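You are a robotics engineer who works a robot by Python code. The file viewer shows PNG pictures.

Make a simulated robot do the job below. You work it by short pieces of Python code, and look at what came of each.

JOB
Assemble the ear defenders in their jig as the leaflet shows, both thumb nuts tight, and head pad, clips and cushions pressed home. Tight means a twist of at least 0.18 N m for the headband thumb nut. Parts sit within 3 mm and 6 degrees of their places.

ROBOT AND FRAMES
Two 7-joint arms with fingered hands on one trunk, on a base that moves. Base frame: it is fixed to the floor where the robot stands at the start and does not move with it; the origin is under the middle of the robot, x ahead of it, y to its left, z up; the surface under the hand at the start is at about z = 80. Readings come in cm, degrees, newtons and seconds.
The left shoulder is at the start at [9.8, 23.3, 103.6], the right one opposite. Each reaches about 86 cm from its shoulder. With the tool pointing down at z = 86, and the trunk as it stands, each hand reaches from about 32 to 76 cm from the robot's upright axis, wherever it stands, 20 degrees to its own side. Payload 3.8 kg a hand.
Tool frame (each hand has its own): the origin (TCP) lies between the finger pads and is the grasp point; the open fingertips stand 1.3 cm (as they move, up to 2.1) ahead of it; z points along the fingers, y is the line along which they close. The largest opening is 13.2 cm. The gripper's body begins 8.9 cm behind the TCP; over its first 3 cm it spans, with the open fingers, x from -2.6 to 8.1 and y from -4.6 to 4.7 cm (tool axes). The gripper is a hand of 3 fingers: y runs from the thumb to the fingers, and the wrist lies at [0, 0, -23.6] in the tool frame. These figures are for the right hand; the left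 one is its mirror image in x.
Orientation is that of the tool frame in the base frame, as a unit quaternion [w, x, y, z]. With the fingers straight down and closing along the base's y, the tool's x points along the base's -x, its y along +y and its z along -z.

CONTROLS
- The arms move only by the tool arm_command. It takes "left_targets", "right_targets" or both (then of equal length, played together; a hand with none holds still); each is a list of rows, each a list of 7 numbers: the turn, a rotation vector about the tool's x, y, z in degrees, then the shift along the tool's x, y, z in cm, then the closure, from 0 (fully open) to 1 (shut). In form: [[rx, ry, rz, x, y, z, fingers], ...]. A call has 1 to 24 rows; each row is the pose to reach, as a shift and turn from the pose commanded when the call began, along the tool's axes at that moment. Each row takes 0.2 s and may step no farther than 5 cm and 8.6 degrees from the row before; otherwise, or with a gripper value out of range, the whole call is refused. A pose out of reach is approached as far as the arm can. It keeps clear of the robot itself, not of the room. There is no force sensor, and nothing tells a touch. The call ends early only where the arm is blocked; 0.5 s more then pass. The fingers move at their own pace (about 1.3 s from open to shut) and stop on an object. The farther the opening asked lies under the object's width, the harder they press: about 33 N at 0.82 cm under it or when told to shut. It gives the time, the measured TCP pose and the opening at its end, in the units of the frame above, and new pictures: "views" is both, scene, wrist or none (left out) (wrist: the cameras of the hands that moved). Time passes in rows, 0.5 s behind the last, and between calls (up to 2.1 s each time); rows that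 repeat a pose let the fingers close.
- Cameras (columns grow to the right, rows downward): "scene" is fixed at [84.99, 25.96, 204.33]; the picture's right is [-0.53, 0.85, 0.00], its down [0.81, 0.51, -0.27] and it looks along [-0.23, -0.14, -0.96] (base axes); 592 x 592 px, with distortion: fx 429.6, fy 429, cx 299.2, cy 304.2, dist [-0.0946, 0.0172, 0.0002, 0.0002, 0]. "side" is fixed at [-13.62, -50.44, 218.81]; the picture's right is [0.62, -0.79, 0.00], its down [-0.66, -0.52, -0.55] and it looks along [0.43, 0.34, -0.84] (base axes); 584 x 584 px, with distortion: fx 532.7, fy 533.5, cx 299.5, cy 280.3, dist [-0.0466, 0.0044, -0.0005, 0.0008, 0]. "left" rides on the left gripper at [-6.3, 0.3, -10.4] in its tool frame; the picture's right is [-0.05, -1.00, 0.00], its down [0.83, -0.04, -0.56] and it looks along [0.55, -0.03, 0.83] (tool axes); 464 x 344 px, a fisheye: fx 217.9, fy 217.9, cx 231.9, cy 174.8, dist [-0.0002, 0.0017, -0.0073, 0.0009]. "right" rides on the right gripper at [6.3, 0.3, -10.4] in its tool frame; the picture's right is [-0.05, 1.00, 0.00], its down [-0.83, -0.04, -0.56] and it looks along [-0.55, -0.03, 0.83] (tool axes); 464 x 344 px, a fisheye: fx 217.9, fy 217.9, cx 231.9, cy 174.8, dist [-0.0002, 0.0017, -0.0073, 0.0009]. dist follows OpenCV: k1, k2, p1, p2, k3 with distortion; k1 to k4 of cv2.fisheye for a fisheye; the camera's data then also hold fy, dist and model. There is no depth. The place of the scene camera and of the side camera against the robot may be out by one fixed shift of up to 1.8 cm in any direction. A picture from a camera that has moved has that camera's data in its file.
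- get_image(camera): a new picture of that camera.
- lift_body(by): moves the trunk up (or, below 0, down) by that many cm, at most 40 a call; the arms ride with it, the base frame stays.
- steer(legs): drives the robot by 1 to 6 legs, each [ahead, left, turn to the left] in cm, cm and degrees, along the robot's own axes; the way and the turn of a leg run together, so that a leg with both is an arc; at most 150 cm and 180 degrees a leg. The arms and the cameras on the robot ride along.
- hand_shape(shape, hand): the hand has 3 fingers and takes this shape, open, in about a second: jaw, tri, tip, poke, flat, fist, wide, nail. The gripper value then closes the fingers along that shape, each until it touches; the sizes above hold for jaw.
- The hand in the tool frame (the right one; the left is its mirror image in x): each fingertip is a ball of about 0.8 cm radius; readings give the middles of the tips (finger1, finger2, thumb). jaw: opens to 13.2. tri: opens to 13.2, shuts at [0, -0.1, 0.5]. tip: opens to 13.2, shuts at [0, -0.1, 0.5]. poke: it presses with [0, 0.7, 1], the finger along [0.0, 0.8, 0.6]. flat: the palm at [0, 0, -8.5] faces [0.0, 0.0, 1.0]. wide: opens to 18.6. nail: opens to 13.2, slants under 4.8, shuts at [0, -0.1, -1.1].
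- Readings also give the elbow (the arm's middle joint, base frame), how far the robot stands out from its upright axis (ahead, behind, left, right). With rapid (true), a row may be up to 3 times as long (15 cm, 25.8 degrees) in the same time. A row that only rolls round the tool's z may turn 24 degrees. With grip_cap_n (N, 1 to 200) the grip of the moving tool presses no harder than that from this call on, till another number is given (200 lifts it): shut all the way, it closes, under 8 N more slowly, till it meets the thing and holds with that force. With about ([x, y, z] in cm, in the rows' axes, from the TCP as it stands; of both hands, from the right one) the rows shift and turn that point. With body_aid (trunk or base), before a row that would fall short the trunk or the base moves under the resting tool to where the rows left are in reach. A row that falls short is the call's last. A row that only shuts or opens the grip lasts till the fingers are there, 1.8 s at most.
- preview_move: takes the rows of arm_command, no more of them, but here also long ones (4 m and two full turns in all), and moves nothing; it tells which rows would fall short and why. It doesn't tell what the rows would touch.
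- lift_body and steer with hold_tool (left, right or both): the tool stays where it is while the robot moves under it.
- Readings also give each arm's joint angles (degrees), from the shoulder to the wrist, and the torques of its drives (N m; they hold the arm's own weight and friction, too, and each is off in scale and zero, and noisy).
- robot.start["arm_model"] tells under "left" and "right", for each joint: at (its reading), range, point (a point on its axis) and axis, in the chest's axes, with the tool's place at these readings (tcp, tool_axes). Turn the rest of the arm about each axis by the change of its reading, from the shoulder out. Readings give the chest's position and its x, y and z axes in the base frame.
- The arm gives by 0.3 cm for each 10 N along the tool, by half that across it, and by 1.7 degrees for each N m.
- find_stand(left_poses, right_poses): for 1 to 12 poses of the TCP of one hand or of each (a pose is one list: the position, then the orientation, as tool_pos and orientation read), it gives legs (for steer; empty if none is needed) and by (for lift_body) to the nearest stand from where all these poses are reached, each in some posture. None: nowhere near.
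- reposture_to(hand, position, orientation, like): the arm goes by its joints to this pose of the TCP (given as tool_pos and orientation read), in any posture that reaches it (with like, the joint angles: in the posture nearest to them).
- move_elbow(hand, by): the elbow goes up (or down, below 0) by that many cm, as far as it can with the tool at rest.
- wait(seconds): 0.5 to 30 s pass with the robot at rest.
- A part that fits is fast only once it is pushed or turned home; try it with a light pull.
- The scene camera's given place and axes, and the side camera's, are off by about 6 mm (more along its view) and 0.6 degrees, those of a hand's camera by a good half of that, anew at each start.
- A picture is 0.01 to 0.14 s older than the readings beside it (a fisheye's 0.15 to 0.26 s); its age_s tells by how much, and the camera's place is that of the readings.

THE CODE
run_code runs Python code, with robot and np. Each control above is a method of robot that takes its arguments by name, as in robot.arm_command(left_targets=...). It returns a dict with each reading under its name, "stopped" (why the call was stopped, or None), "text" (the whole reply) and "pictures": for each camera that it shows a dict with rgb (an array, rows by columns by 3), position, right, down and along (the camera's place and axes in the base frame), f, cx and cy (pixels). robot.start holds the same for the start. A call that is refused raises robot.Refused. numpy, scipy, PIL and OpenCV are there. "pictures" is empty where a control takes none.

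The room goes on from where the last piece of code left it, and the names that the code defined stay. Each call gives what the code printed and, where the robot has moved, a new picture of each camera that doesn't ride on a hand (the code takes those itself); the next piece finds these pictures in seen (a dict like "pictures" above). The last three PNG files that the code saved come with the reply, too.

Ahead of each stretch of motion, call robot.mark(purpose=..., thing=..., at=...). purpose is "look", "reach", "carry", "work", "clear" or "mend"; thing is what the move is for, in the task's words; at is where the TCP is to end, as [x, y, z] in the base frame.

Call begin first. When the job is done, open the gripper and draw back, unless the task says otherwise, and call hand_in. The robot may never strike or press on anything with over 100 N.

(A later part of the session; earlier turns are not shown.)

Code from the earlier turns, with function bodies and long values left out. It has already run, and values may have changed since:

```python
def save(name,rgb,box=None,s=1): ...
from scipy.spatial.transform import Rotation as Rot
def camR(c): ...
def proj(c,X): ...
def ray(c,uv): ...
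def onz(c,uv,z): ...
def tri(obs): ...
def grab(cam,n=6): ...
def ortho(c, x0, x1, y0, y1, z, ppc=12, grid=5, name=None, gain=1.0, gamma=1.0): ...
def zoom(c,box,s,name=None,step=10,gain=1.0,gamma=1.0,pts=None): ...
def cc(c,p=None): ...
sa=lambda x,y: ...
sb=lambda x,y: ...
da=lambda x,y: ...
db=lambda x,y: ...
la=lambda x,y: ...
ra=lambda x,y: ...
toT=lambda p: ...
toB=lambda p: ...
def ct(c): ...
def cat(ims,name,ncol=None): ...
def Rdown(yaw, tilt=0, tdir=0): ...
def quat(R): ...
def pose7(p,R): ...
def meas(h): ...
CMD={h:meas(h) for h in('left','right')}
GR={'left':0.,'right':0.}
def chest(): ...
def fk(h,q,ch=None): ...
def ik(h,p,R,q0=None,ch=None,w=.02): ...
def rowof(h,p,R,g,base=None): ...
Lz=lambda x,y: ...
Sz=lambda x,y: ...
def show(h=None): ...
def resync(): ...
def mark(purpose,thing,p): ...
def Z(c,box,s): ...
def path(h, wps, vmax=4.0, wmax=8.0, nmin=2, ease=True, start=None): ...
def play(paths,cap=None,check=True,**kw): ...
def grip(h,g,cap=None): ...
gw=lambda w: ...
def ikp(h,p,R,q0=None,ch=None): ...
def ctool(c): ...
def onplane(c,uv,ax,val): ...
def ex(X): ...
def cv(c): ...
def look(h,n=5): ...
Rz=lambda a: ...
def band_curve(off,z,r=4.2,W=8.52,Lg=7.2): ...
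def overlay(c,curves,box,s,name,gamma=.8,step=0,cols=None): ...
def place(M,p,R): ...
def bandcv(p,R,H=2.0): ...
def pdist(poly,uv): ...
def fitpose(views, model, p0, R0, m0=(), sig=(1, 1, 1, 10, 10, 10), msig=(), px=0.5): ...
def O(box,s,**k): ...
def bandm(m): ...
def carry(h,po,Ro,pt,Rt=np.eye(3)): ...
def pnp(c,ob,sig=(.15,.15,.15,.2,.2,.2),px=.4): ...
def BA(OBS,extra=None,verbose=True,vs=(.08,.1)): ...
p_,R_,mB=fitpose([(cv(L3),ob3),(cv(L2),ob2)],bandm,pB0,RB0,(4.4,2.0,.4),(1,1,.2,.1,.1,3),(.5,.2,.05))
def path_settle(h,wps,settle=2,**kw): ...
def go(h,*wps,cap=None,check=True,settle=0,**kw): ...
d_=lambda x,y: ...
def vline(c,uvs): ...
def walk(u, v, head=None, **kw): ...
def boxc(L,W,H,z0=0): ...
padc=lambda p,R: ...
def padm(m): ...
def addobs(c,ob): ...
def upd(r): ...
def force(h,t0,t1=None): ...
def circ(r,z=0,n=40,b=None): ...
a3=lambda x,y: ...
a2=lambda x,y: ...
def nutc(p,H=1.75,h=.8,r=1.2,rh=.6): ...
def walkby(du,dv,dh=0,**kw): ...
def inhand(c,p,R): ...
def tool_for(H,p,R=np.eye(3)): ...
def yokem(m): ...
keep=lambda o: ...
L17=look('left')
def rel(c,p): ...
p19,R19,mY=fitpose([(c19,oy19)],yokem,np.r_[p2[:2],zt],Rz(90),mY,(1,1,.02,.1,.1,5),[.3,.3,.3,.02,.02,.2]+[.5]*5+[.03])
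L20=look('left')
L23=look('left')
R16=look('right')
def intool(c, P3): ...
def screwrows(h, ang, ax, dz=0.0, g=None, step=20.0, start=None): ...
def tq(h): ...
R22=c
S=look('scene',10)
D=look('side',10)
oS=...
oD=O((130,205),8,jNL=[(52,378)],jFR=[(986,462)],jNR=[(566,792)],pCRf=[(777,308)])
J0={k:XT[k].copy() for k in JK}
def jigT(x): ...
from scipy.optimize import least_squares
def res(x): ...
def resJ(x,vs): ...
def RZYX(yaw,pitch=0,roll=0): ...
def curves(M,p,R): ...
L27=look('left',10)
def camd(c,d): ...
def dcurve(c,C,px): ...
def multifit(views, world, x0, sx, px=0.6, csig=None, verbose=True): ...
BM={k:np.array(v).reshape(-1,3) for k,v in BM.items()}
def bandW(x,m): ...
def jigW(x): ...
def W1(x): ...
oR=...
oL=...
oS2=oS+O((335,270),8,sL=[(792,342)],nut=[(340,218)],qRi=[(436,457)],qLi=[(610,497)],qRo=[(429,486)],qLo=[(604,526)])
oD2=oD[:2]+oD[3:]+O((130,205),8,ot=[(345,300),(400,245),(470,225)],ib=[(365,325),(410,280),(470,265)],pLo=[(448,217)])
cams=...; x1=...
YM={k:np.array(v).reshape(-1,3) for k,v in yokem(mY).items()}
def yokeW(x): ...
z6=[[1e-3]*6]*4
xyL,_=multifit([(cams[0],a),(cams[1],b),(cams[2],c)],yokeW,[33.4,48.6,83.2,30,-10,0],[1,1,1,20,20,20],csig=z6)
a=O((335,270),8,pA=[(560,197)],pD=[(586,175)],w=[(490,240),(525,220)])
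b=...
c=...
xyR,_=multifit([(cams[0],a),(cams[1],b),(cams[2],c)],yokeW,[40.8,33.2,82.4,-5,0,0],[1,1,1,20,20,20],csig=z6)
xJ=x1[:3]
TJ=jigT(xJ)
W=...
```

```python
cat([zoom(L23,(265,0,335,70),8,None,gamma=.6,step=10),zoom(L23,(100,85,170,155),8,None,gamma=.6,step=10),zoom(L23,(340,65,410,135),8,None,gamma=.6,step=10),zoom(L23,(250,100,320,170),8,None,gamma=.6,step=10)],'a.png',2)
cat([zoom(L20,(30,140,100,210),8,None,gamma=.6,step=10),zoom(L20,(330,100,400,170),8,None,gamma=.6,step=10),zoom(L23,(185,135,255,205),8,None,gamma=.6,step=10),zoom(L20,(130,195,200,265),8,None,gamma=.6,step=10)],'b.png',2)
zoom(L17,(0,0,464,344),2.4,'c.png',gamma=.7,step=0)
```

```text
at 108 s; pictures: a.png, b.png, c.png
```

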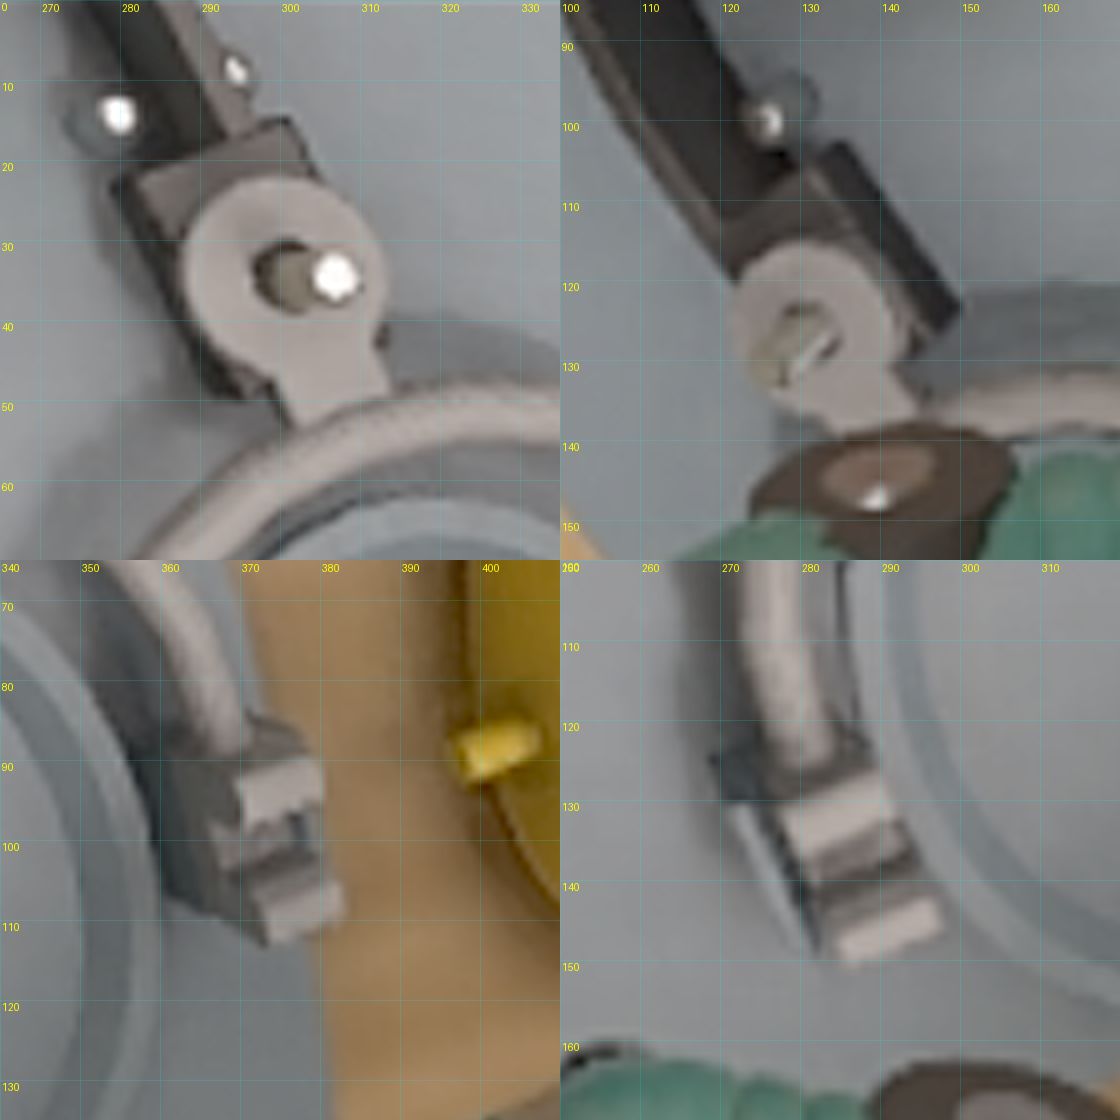

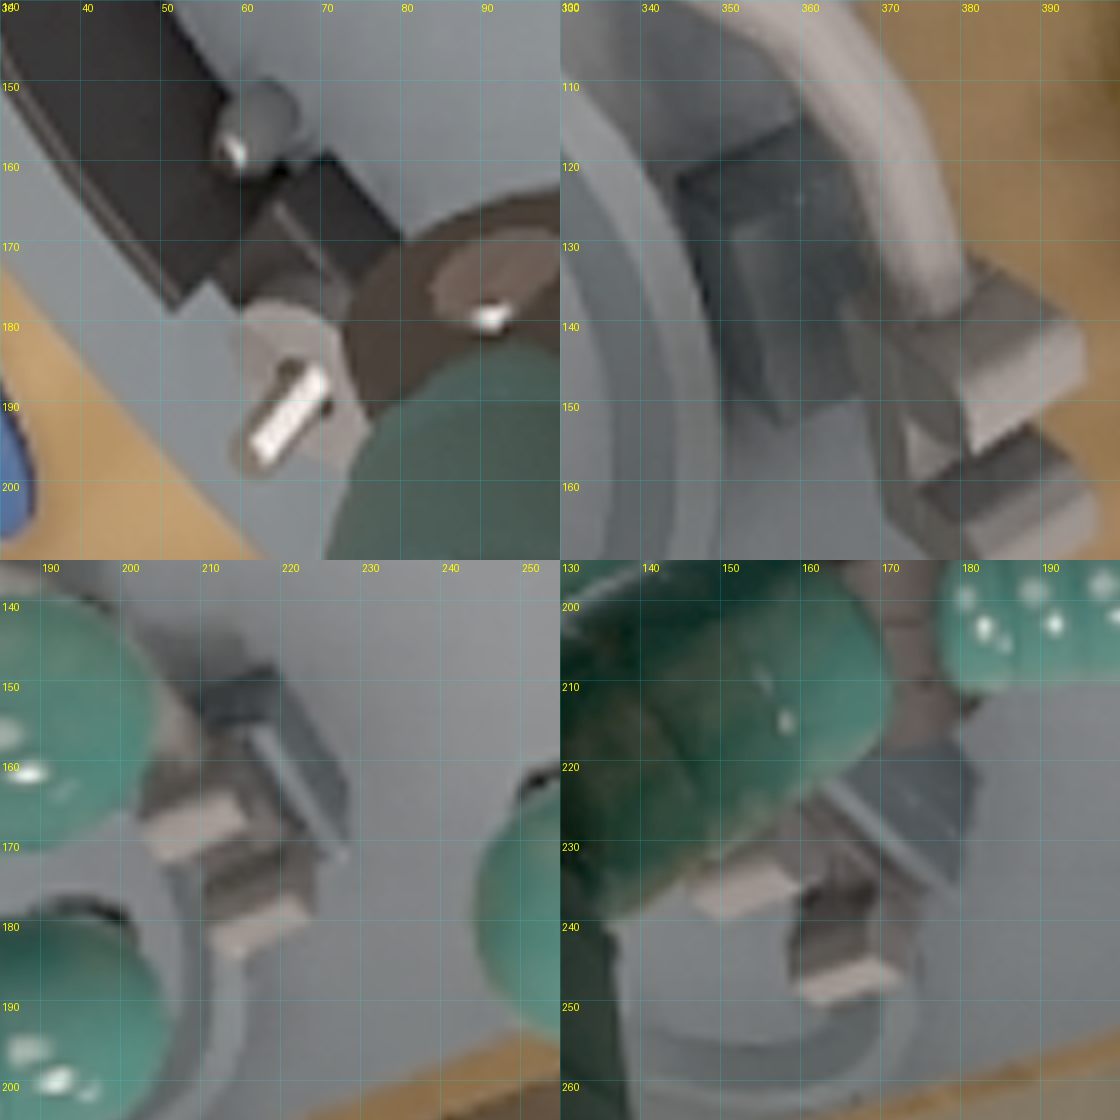

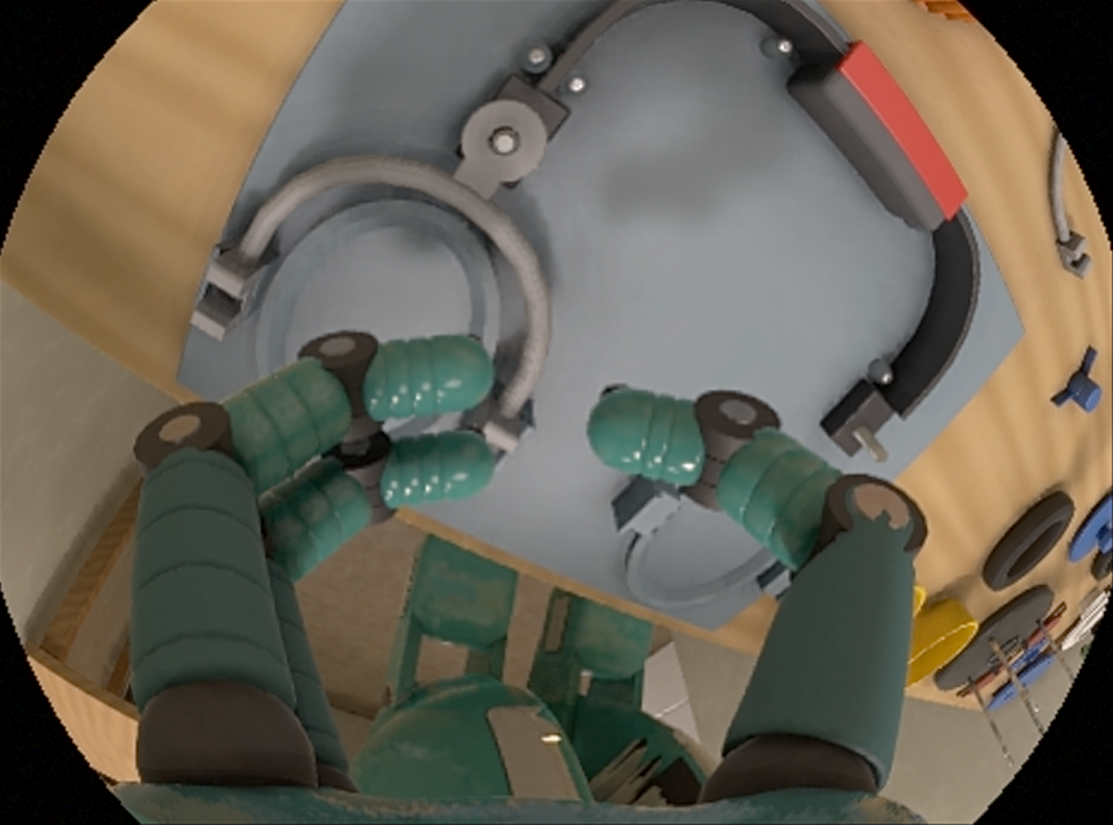

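```python
o23=O((265,0),8,eR=[(286,276)],tR=[(335,276)],pRi=[(118,115)],pRo=[(237,70)],bR=[(135,175)])+O((100,85),8,eL=[(252,325)],tL=[(210,365)],pLi=[(208,120)],bL=[(250,172)])+O((0,0),2.4,pCLn=[(307,80)],jFL=[(131,191)],jNR=[(915,328)],jNL=[(398,539)])+O((250,100),8,RpA=[(278,255)],RpD=[(328,368)])+O((340,65),8,RmA=[(280,230)],RmD=[(300,350)])+O((185,135),8,LmA=[(193,268)],LmD=[(258,365)])
o20=O((30,140),8,pLi=[(232,152)],bL=[(275,203)],xL=[(175,310)],eL=[(305,388)],tL=[(255,452)])+O((0,0),2.4,pRi=[(520,68)],pRo=[(573,42)],jFL=[(5,316)],pCRn=[(283,5)],bR=[(533,98)])+O((130,195),8,LmA=[(185,330)],LmD=[(283,420)])
o17=O((0,0),2.4,eL=[(504,141)],tL=[(504,141)],pLo=[(537,56)],pLi=[(577,85)],pCLn=[(784,46)],pRi=[(883,376)],jFR=[(1024,331)],jNR=[(717,626)],jNL=[(178,378)],tR=[(881,455)],xR=[(905,418)],bL=[(568,112)],LmA=[(497,437)])
o16=O((130,40),5,eR=[(491,412)],tR=[(491,443)],pRi=[(411,286)],pRo=[(488,263)],pCRn=[(89,86)],pCRf=[(60,12)],RpA=[(372,836)],RpD=[(399,892)])
names=['eR','tR','bR','eL','tL','bL','RpA','RpD','LmA','LmD']
init=np.array([[40.9,32.2,82.8],[40.9,32.2,84.05],[42.5,33,82.2],[40.8,49.2,82.8],[40.8,49.2,84.05],[42.5,48.4,82.2],[33.8,37,83.7],[32.2,37,83.7],[33.8,44.4,83.7],[32.2,44.4,83.7]])
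def W2(x):
    W=dict(J0); P=x[:30].reshape(-1,3); W.update({k:P[i] for i,k in enumerate(names)})
    W['xL']=[x[30],49.24,x[31]]; W['xR']=[x[30],32.25,x[31]]; W['RmA']=[x[32],x[33],P[6,2]]; W['RmD']=[x[34],x[33],P[7,2]]; return W
x2,_=multifit([(cv(L23),o23),(cv(L20),o20),(cv(L17),o17),(cv(R16),o16)],W2,[*init.ravel(),42.5,83.3,33.8,27.4,32.2],[1.5]*35)
for k,v in W2(x2).items():
    if k not in J0: print(k,np.round(v,2))
```

```text
left [-0.   -0.03 -0.03 -0.   -0.01  0.21] eR[-0.0, -0.0] tR[-0.3, 0.0] pRi[0.1, 0.0] pRo[-0.8, 0.6] bR[0.1, 0.4] eL[-0.2, 0.6] tL[0.0, 0.0] pLi[0.1, -0.3] bL[-0.1, -0.7] pCLn[0.1, -0.2] jFL[-0.5, -0.4] jNR[0.7, -1.2] jNL[1.3, -0.0] RpA[0.3, 0.0] RpD[0.0, 0.3] RmA[-0.2, 0.0] RmD[0.2, -0.0] LmA[-0.1, 0.3] LmD[-0.1, -0.1]
left [ 0.03  0.    0.05 -0.04 -0.06  0.01] pLi[0.7, -0.5] bL[0.3, 0.6] xL[-0.9, -0.1] eL[0.4, -0.1] tL[-0.2, -0.1] pRi[0.4, 0.7] pRo[-0.3, 0.1] jFL[-0.2, -0.2] pCRn[-0.7, -0.5] bR[-0.1, -0.3] LmA[0.3, 0.2] LmD[0.1, 0.1]
left [ 0.03  0.    0.   -0.    0.09  0.01] eL[0.3, -0.2] tL[-0.1, 0.1] pLo[-0.2, 0.5] pLi[-0.1, -0.1] pCLn[0.1, 0.2] pRi[0.6, -0.2] jFR[0.2, -0.2] jNR[-0.5, 0.8] jNL[-0.2, 0.3] tR[0.3, -0.3] xR[-1.2, 0.1] bL[-0.0, -0.1] LmA[0.3, -0.4]
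right [-0.02  0.01  0.04  0.02 -0.05 -0.01] eR[0.0, 0.0] tR[0.4, 0.3] pRi[0.0, 0.1] pRo[0.1, -0.2] pCRn[-0.2, 0.1] pCRf[-0.2, -0.1] RpA[-0.3, -0.0] RpD[0.0, -0.4]
x [41.01 32.26 82.92 40.96 32.22 84.24 42.51 33.03 81.94 40.81 49.21 83.04
 40.83 49.23 84.13 42.41 48.31 82.41 34.07 36.94 84.13 32.55 36.93 84.16
 33.71 44.62 83.99 32.25 44.56 84.09 42.52 83.73 34.12 27.67 32.61] 
sd [0.05 0.04 0.16 0.04 0.05 0.08 0.04 0.04 0.26 0.03 0.04 0.08 0.03 0.04
 0.07 0.04 0.04 0.08 0.11 0.05 0.17 0.13 0.05 0.18 0.05 0.04 0.08 0.12
 0.12 0.17 0.06 0.08 0.12 0.11 0.13]
eR [41.01 32.26 82.92]
tR [40.96 32.22 84.24]
bR [42.51 33.03 81.94]
eL [40.81 49.21 83.04]
tL [40.83 49.23 84.13]
bL [42.41 48.31 82.41]
RpA [34.07 36.94 84.13]
RpD [32.55 36.93 84.16]
LmA [33.71 44.62 83.99]
LmD [32.25 44.56 84.09]
xL [42.52 49.24 83.73]
xR [42.52 32.25 83.73]
RmA [34.12 27.67 84.13]
RmD [32.61 27.67 84.16]
at 108 s; pictures: none, as the robot has not moved
```

```python
def bandpose(x): return np.array(x[:3]),RZYX(*x[3:6])
pb,Rb=bandpose(x1[3:9]); gp=pb+Rb@np.array([-.5,0,1.9]); print('grip',gp)
pr,Rr=CMD['right']; pl,Rl=CMD['left']
RL=Rdown(115.6,3,115)
mark('mend','headband: put it back between the jig pins',gp+[0,0,4.5])
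A=path('right',[(pr+[.07,.25,.8],Rr,None,.8),(pr+[.07,.25,3.5],Rr,None,1.5),([40,24,90.5],Rdown(110),None)],start=None)
B=[(pl,Rl,gw(3.8))]*3
GRl=GR['left']; GR['left']=gw(3.8)
B+=path('left',[(pl+[0,0,5],Rl,None,2),([36,64,91],Rdown(150),gw(4.2)),([42.5,48,90.5],Rdown(122,2,115),None),(gp-RL[:,2]*4.5,RL,None)])
GR['left']=GRl
print(len(A),len(B))
r=play({'right':A,'left':B+[B[-1]]*2},cap=15); show()
L28=look('left',6); R23=look('right',6); S=look('scene',8); D=look('side',8)
W=W1(x1); cu=[W[k] for k in W]+[v for k,v in yokeW(xyL).items() if k in('w','er','pA','pD','mA','mD')]+[v for k,v in yokeW(xyR).items() if k in('w','er','pA','pD','mA','mD')]
overlay(cv(L28),cu,np.array([0,0,464,344]),2.4,'a.png',gamma=.7)
overlay(cv(R23),cu,np.array([0,0,464,344]),2.4,'b.png',gamma=.7)
```

```text
grip [44.08573909 44.27751954 83.91927944]
11 15
left p [43.87 44.59 88.25] dev [-0.12  0.1  -0.16] [-0.1  0.1  0.1] w 4.17 elb [ 24.  65. 124.] q [118.3, 78.9, -108.4, 118.7, -81.1, 62.1, 76.3]
right p [40.07 23.88 90.42] dev [ 0.07 -0.12 -0.08] [-0.3 -0.  -0.2] w 3.15 elb [ 46.  -5. 114.] q [104.3, 31.2, -72.4, 108.9, 89.2, -90.9, -92.6]
base [ 4.4 14.6] 0.2 chest [  6.1  15.  113.5] [0.945, -0.0017, -0.3269] [-43.1, 5.0] t 111.8
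at 112 s; pictures: scene, side, a.png, b.png
```

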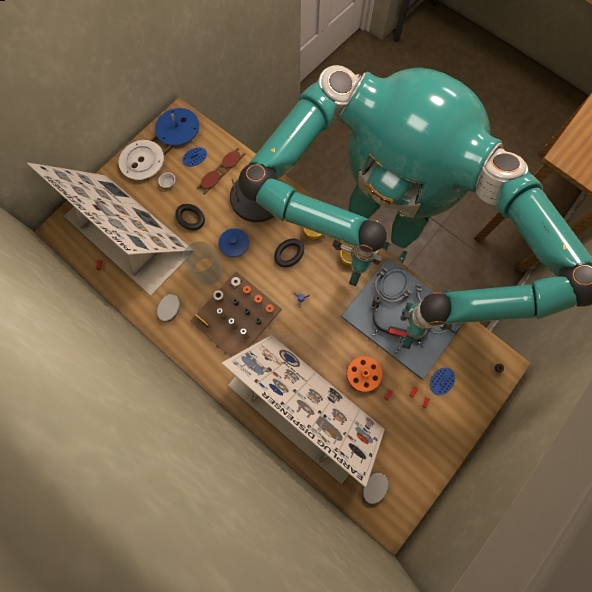

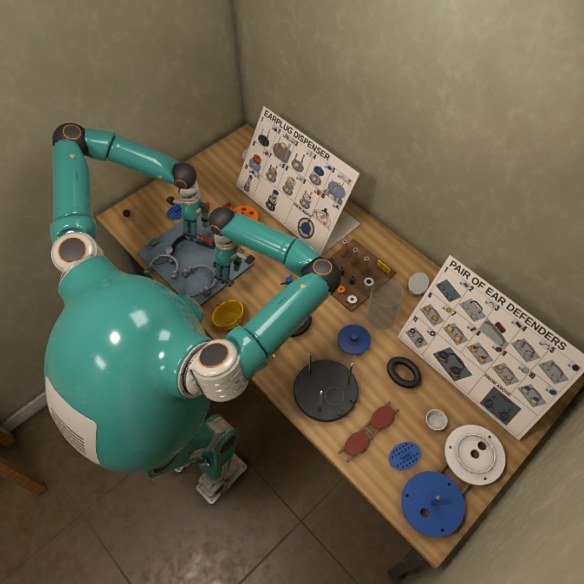

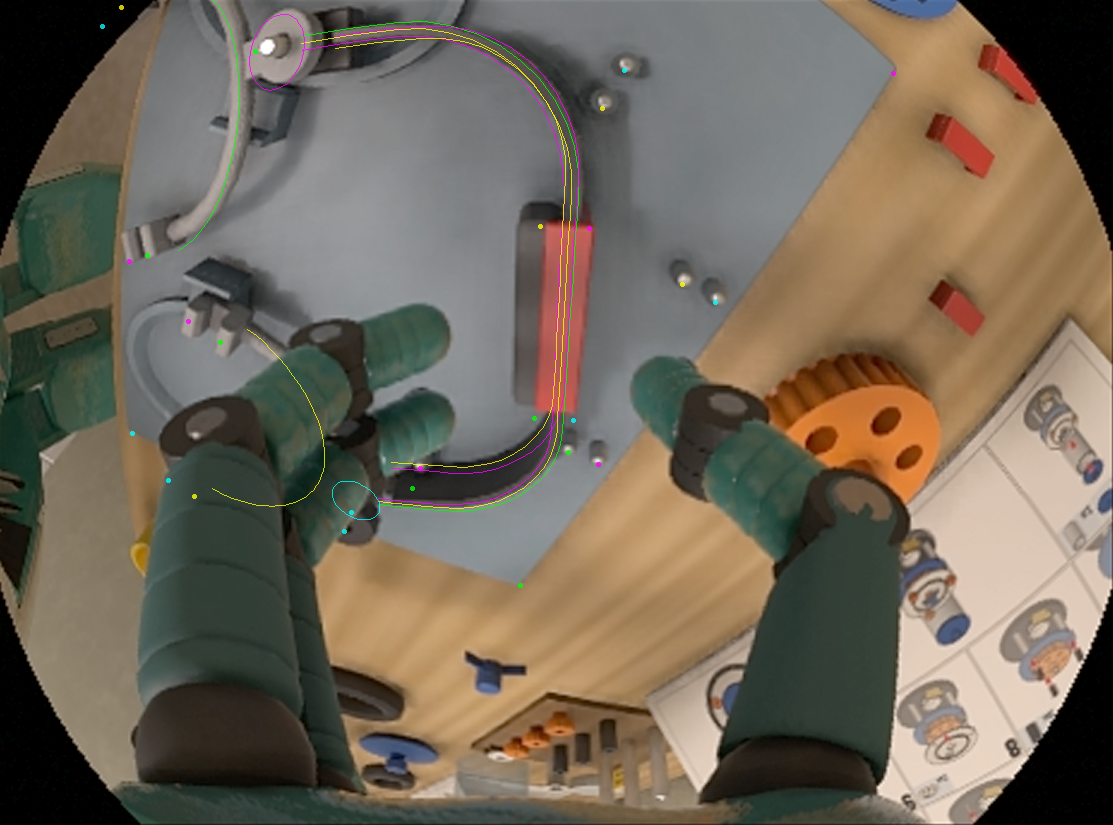

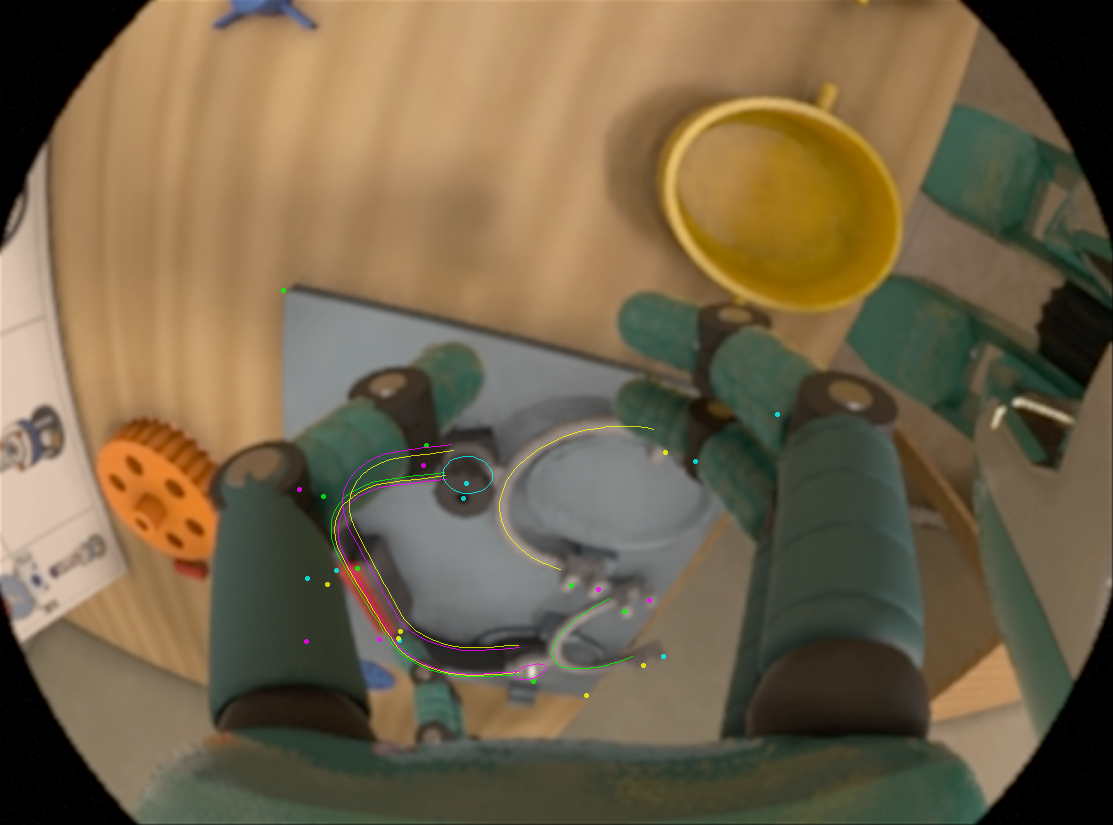

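```python
cat([zoom(L28,(80,0,200,70),5,None,gamma=.6,step=10),zoom(L28,(190,70,310,200),5,None,gamma=.6,step=10),zoom(L28,(40,80,160,170),5,None,gamma=.6,step=10),zoom(L28,(130,160,250,240),5,None,gamma=.6,step=10)],'a.png',2)
o28=O((0,0),2.4,pLo=[(625,65)],pLi=[(603,101)],pCLn=[(684,278)],pCLf=[(717,297)],pCRn=[(568,449)],pCRf=[(598,458)],jFL=[(895,66)],jFR=[(521,581)],qLi=[(545,222)],qLo=[(592,224)],qRi=[(537,410)],qRo=[(577,412)],sL=[(268,46)],ct=[(340,37),(420,31),(480,44),(540,85),(572,150),(553,460),(510,495),(440,505)],nut=[(350,531)])
zoom(S,(335,245,475,385),7,'b.png',gamma=.7,step=10)
zoom(R23,(120,160,300,310),6,'c.png',gamma=.6,step=10)
```

```text
at 112 s; pictures: a.png, b.png, c.png
```

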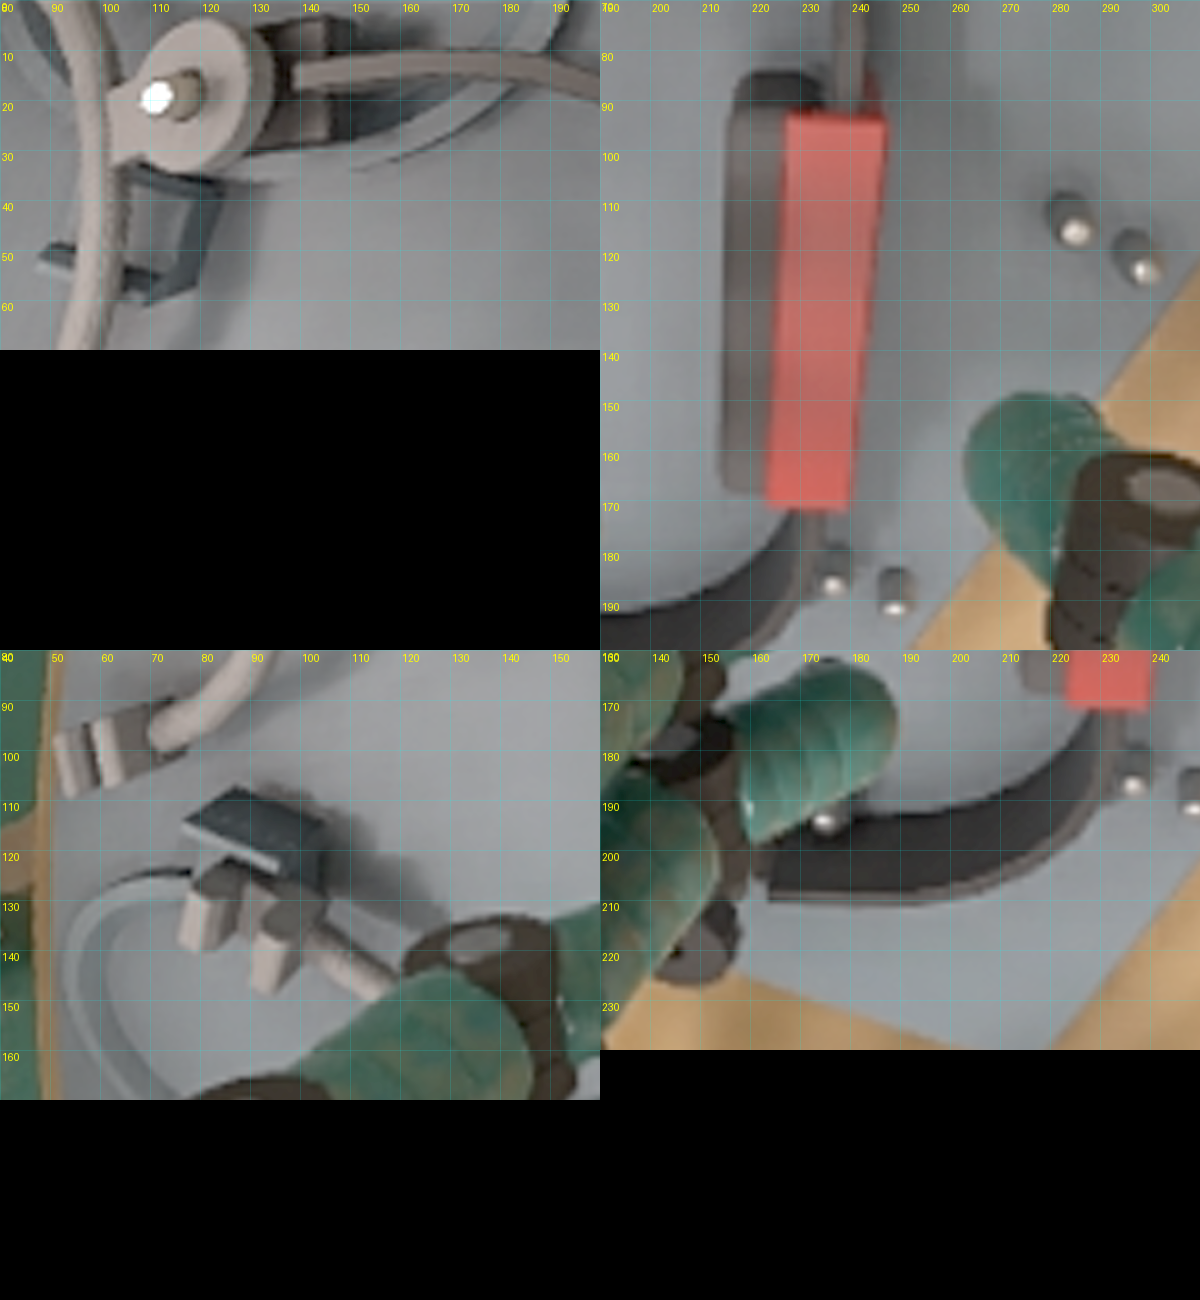

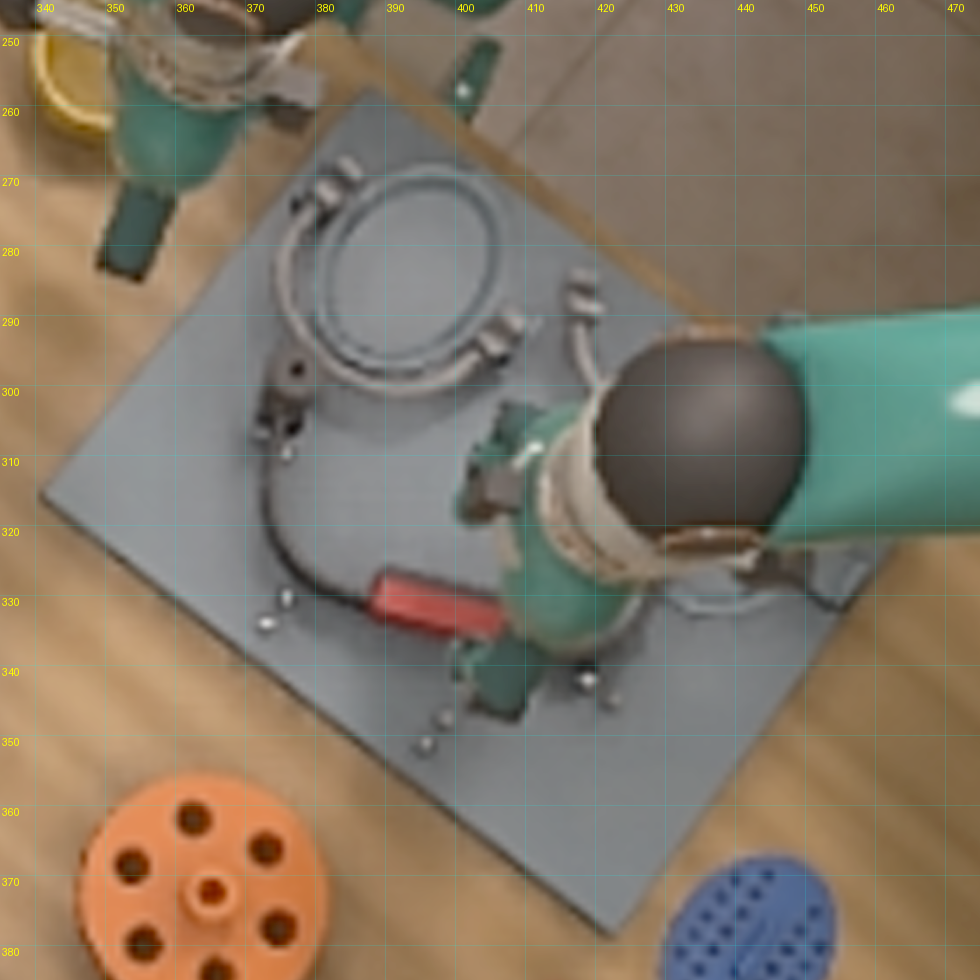

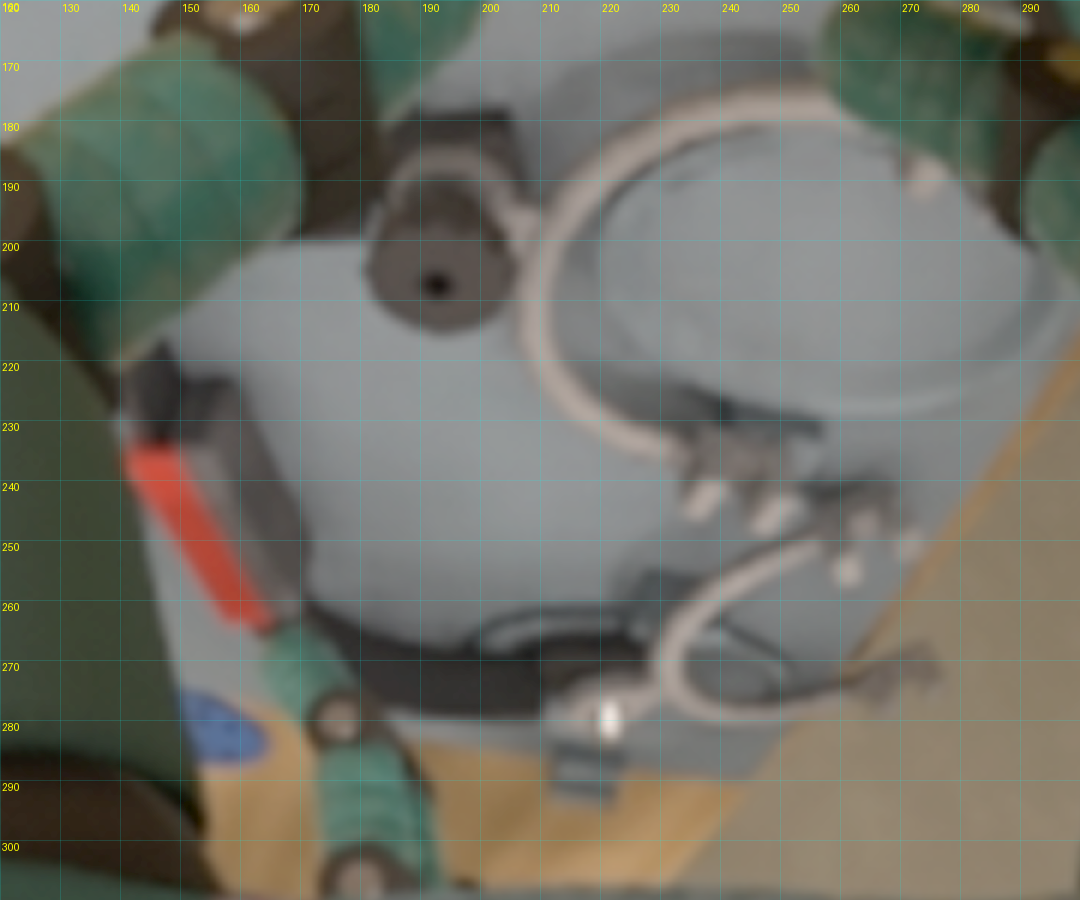

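```python
o28=O((0,0),2.4,pLo=[(625,65)],pLi=[(603,101)],jFL=[(895,66)],jFR=[(521,581)],ct=[(540,85),(572,150)])+O((80,0),5,sL=[(156,97)],ct=[(310,77),(400,66),(500,65),(580,82)])+O((190,70),5,qLi=[(187,114)],qLo=[(287,119)],qRi=[(165,508)],qRo=[(246,511)],pCLn=[(476,232)],pCLf=[(545,270)],pCRn=[(233,585)],pCRf=[(294,608)])+O((130,160),5,pRi=[(225,171)],nut=[(77,301)],ct=[(190,247),(300,252),(400,232),(470,190),(510,120)],ib=[(290,163),(370,155),(440,120)])
oS3=O((335,245),7,jFR=[(38,494)],jFL=[(612,932)],jNR=[(370,88)],pCRf=[(266,623)],pCRn=[(287,598)],pCLf=[(426,744)],pCLn=[(446,718)],pLi=[(588,680)],pRi=[(286,452)],nut=[(297,369)],qRi=[(381,577)],qRo=[(374,603)])
oR3=O((120,160),6,nut=[(436,285)],sL=[(609,720)],qRi=[(177,447)],qRo=[(124,452)],qLi=[(272,622)],ct=[(400,708),(480,718)])+O((0,0),2.4,jFR=[(283,293)])
x3,cams3=multifit([(cv(S),oS3),(cv(L28),o28),(cv(R23),oR3)],W1,x1,[.3,.3,.5,1,1,1,3,3,3,.05,.05,.05,.05,.05,.2])
W=W1(x3); print(W['sL'],W['sR'],W['nut'])
def toolof(c2,c):
    # true tool pose that goes with the corrected camera c2 (c: the same camera before the correction)
    c0=cv(c); A0=np.array([c0['right'],c0['down'],c0['along']]).T; A2=np.array([c2['right'],c2['down'],c2['along']]).T
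    Rr=A2@A0.T; p,R=c['tool']; return np.array(c2['position'])+Rr@(p-np.array(c0['position'])),Rr@R
pt,Rt=toolof(cams3[1],L28); print('true-cmd',(pt-CMD['left'][0]).round(2),np.degrees(Rot.from_matrix(Rt@CMD['left'][1].T).as_rotvec()).round(2))
```

```text
scene [ 0.02  0.04  0.    0.   -0.   -0.  ] jFR[0.6, -0.1] jFL[0.1, 0.4] jNR[-0.4, -0.4] pCRf[0.2, -0.0] pCRn[0.1, -0.1] pCLf[-0.0, 0.2] pCLn[-0.1, 0.0] pLi[0.1, -0.1] pRi[0.3, -0.2] nut[-0.0, -0.1] qRi[-0.5, 0.0] qRo[-0.4, 0.5]
left [-0.01 -0.03 -0.02 -0.17 -0.11 -0.01] pLo[-0.2, -0.4] pLi[-0.1, 0.3] jFL[-0.0, 0.8] jFR[-0.0, 0.9] ct[-0.2] ct[-0.2] sL[0.0, 0.8] ct[0.2] ct[0.1] ct[-0.6] ct[-0.7] qLi[-0.3, -0.1] qLo[-0.4, 0.1] qRi[0.7, -0.0] qRo[0.5, 0.2] pCLn[-0.6, 0.0] pCLf[-0.2, -0.1] pCRn[0.4, -0.1] pCRf[0.8, 0.1] pRi[0.3, -0.5] nut[-1.0, 0.1] ct[0.6] ct[0.3] ct[0.3] ct[0.9] ct[0.6] ib[-0.8] ib[-0.7] ib[-0.8]
right [ 0.   -0.   -0.03  0.03  0.05 -0.01] nut[-0.1, -0.5] sL[-0.1, 2.0] qRi[-0.4, 0.4] qRo[-0.1, -0.2] qLi[0.5, -0.2] ct[0.0] ct[0.6] jFR[0.2, 0.2]
x [-5.300e-01  2.000e+00  1.270e+00  4.464e+01  4.448e+01  8.164e+01
  2.515e+01 -3.900e-01  1.380e+00  5.100e-01 -7.800e-01  3.240e+00
  2.510e+00 -2.000e-02  3.910e+00] 
sd [0.09 0.09 0.16 0.09 0.1  0.07 0.23 0.73 0.32 0.03 0.03 0.02 0.04 0.04
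 0.1 ]
[[33.59014687 48.63234615 84.68368323]] [[40.84166569 33.19572747 84.27151994]] [40.84573429 33.17076036 85.27818736]
true-cmd [-0.18 -0.02 -0.14] [-0.27 -0.07 -0.1 ]
at 112 s; pictures: none, as the robot has not moved
```

```python
xJ=x3[:3]; TJ=jigT(xJ)
pb,Rb=bandpose(x3[3:9]); offL=np.array([.18,.02,.14])
gp=pb+Rb@np.array([-.55,0,1.87]); RL=Rdown(115.15,3.5,115)
mark('mend','headband: put it back between the jig pins',gp)
go('left',(gp+offL,RL,gw(3.6),1.6))
grip('left',1,cap=22)
t0l=tq('left')
HB=(RL.T@(pb-gp),RL.T@Rb)   # band in the tool frame
Q=np.array([-5.9,-8.52,0]); Q0=pb+Rb@Q
def toolB(Qw,R):  # commanded tool pose for the band with pivot at Qw, turn R
    p=Qw-R@Q; Rt=R@HB[1].T; return p-Rt@HB[0]+offL,Rt
R1=RZYX(25.15,0,10.5)
go('left',(*toolB(Q0+[0,0,.1],RZYX(25.15,-.2,6)),1,.5),(*toolB(Q0+[0,0,.2],R1),1,.5),wmax=2.5,settle=2,cap=22)
print(force('left',t0l).round(1))
L29=look('left',6); R24=look('right',6); D=look('side',8)
zoom(L29,(0,0,464,344),2.4,'a.png',gamma=.7,step=0); zoom(R24,(120,160,300,310),6,'b.png',gamma=.6,step=10); zoom(D,(130,205,265,315),8,'c.png',gamma=.7,step=10)
```

```text
left p [44.29 44.26 83.48] dev [-0.04  0.04 -0.16] [0.1 0.1 0.1] w 3.5 elb [ 26.  65. 122.] q [112.5, 75.4, -109.5, 116.9, -86.5, 56.7, 78.1]
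left p [44.29 44.26 83.48] dev [-0.04  0.04 -0.16] [-0.   0.1  0.2] w 1.74 elb [ 26.  65. 122.] q [112.5, 75.4, -109.5, 116.9, -86.5, 56.7, 78.0]
  tips [[-1.18, 1.58, 0.47], [1.18, 1.59, 0.57], [0.0, -1.68, 0.42]]
left p [44.5  43.97 84.96] dev [-0.03  0.14 -0.16] [-0.1  0.3  0. ] w 1.72 elb [ 29.  62. 123.] q [116.8, 68.7, -110.9, 113.9, -83.8, 65.3, 81.3]
[ 0.6 -0.9 -5.3]
at 116 s; pictures: scene, side, a.png, b.png, c.png
```

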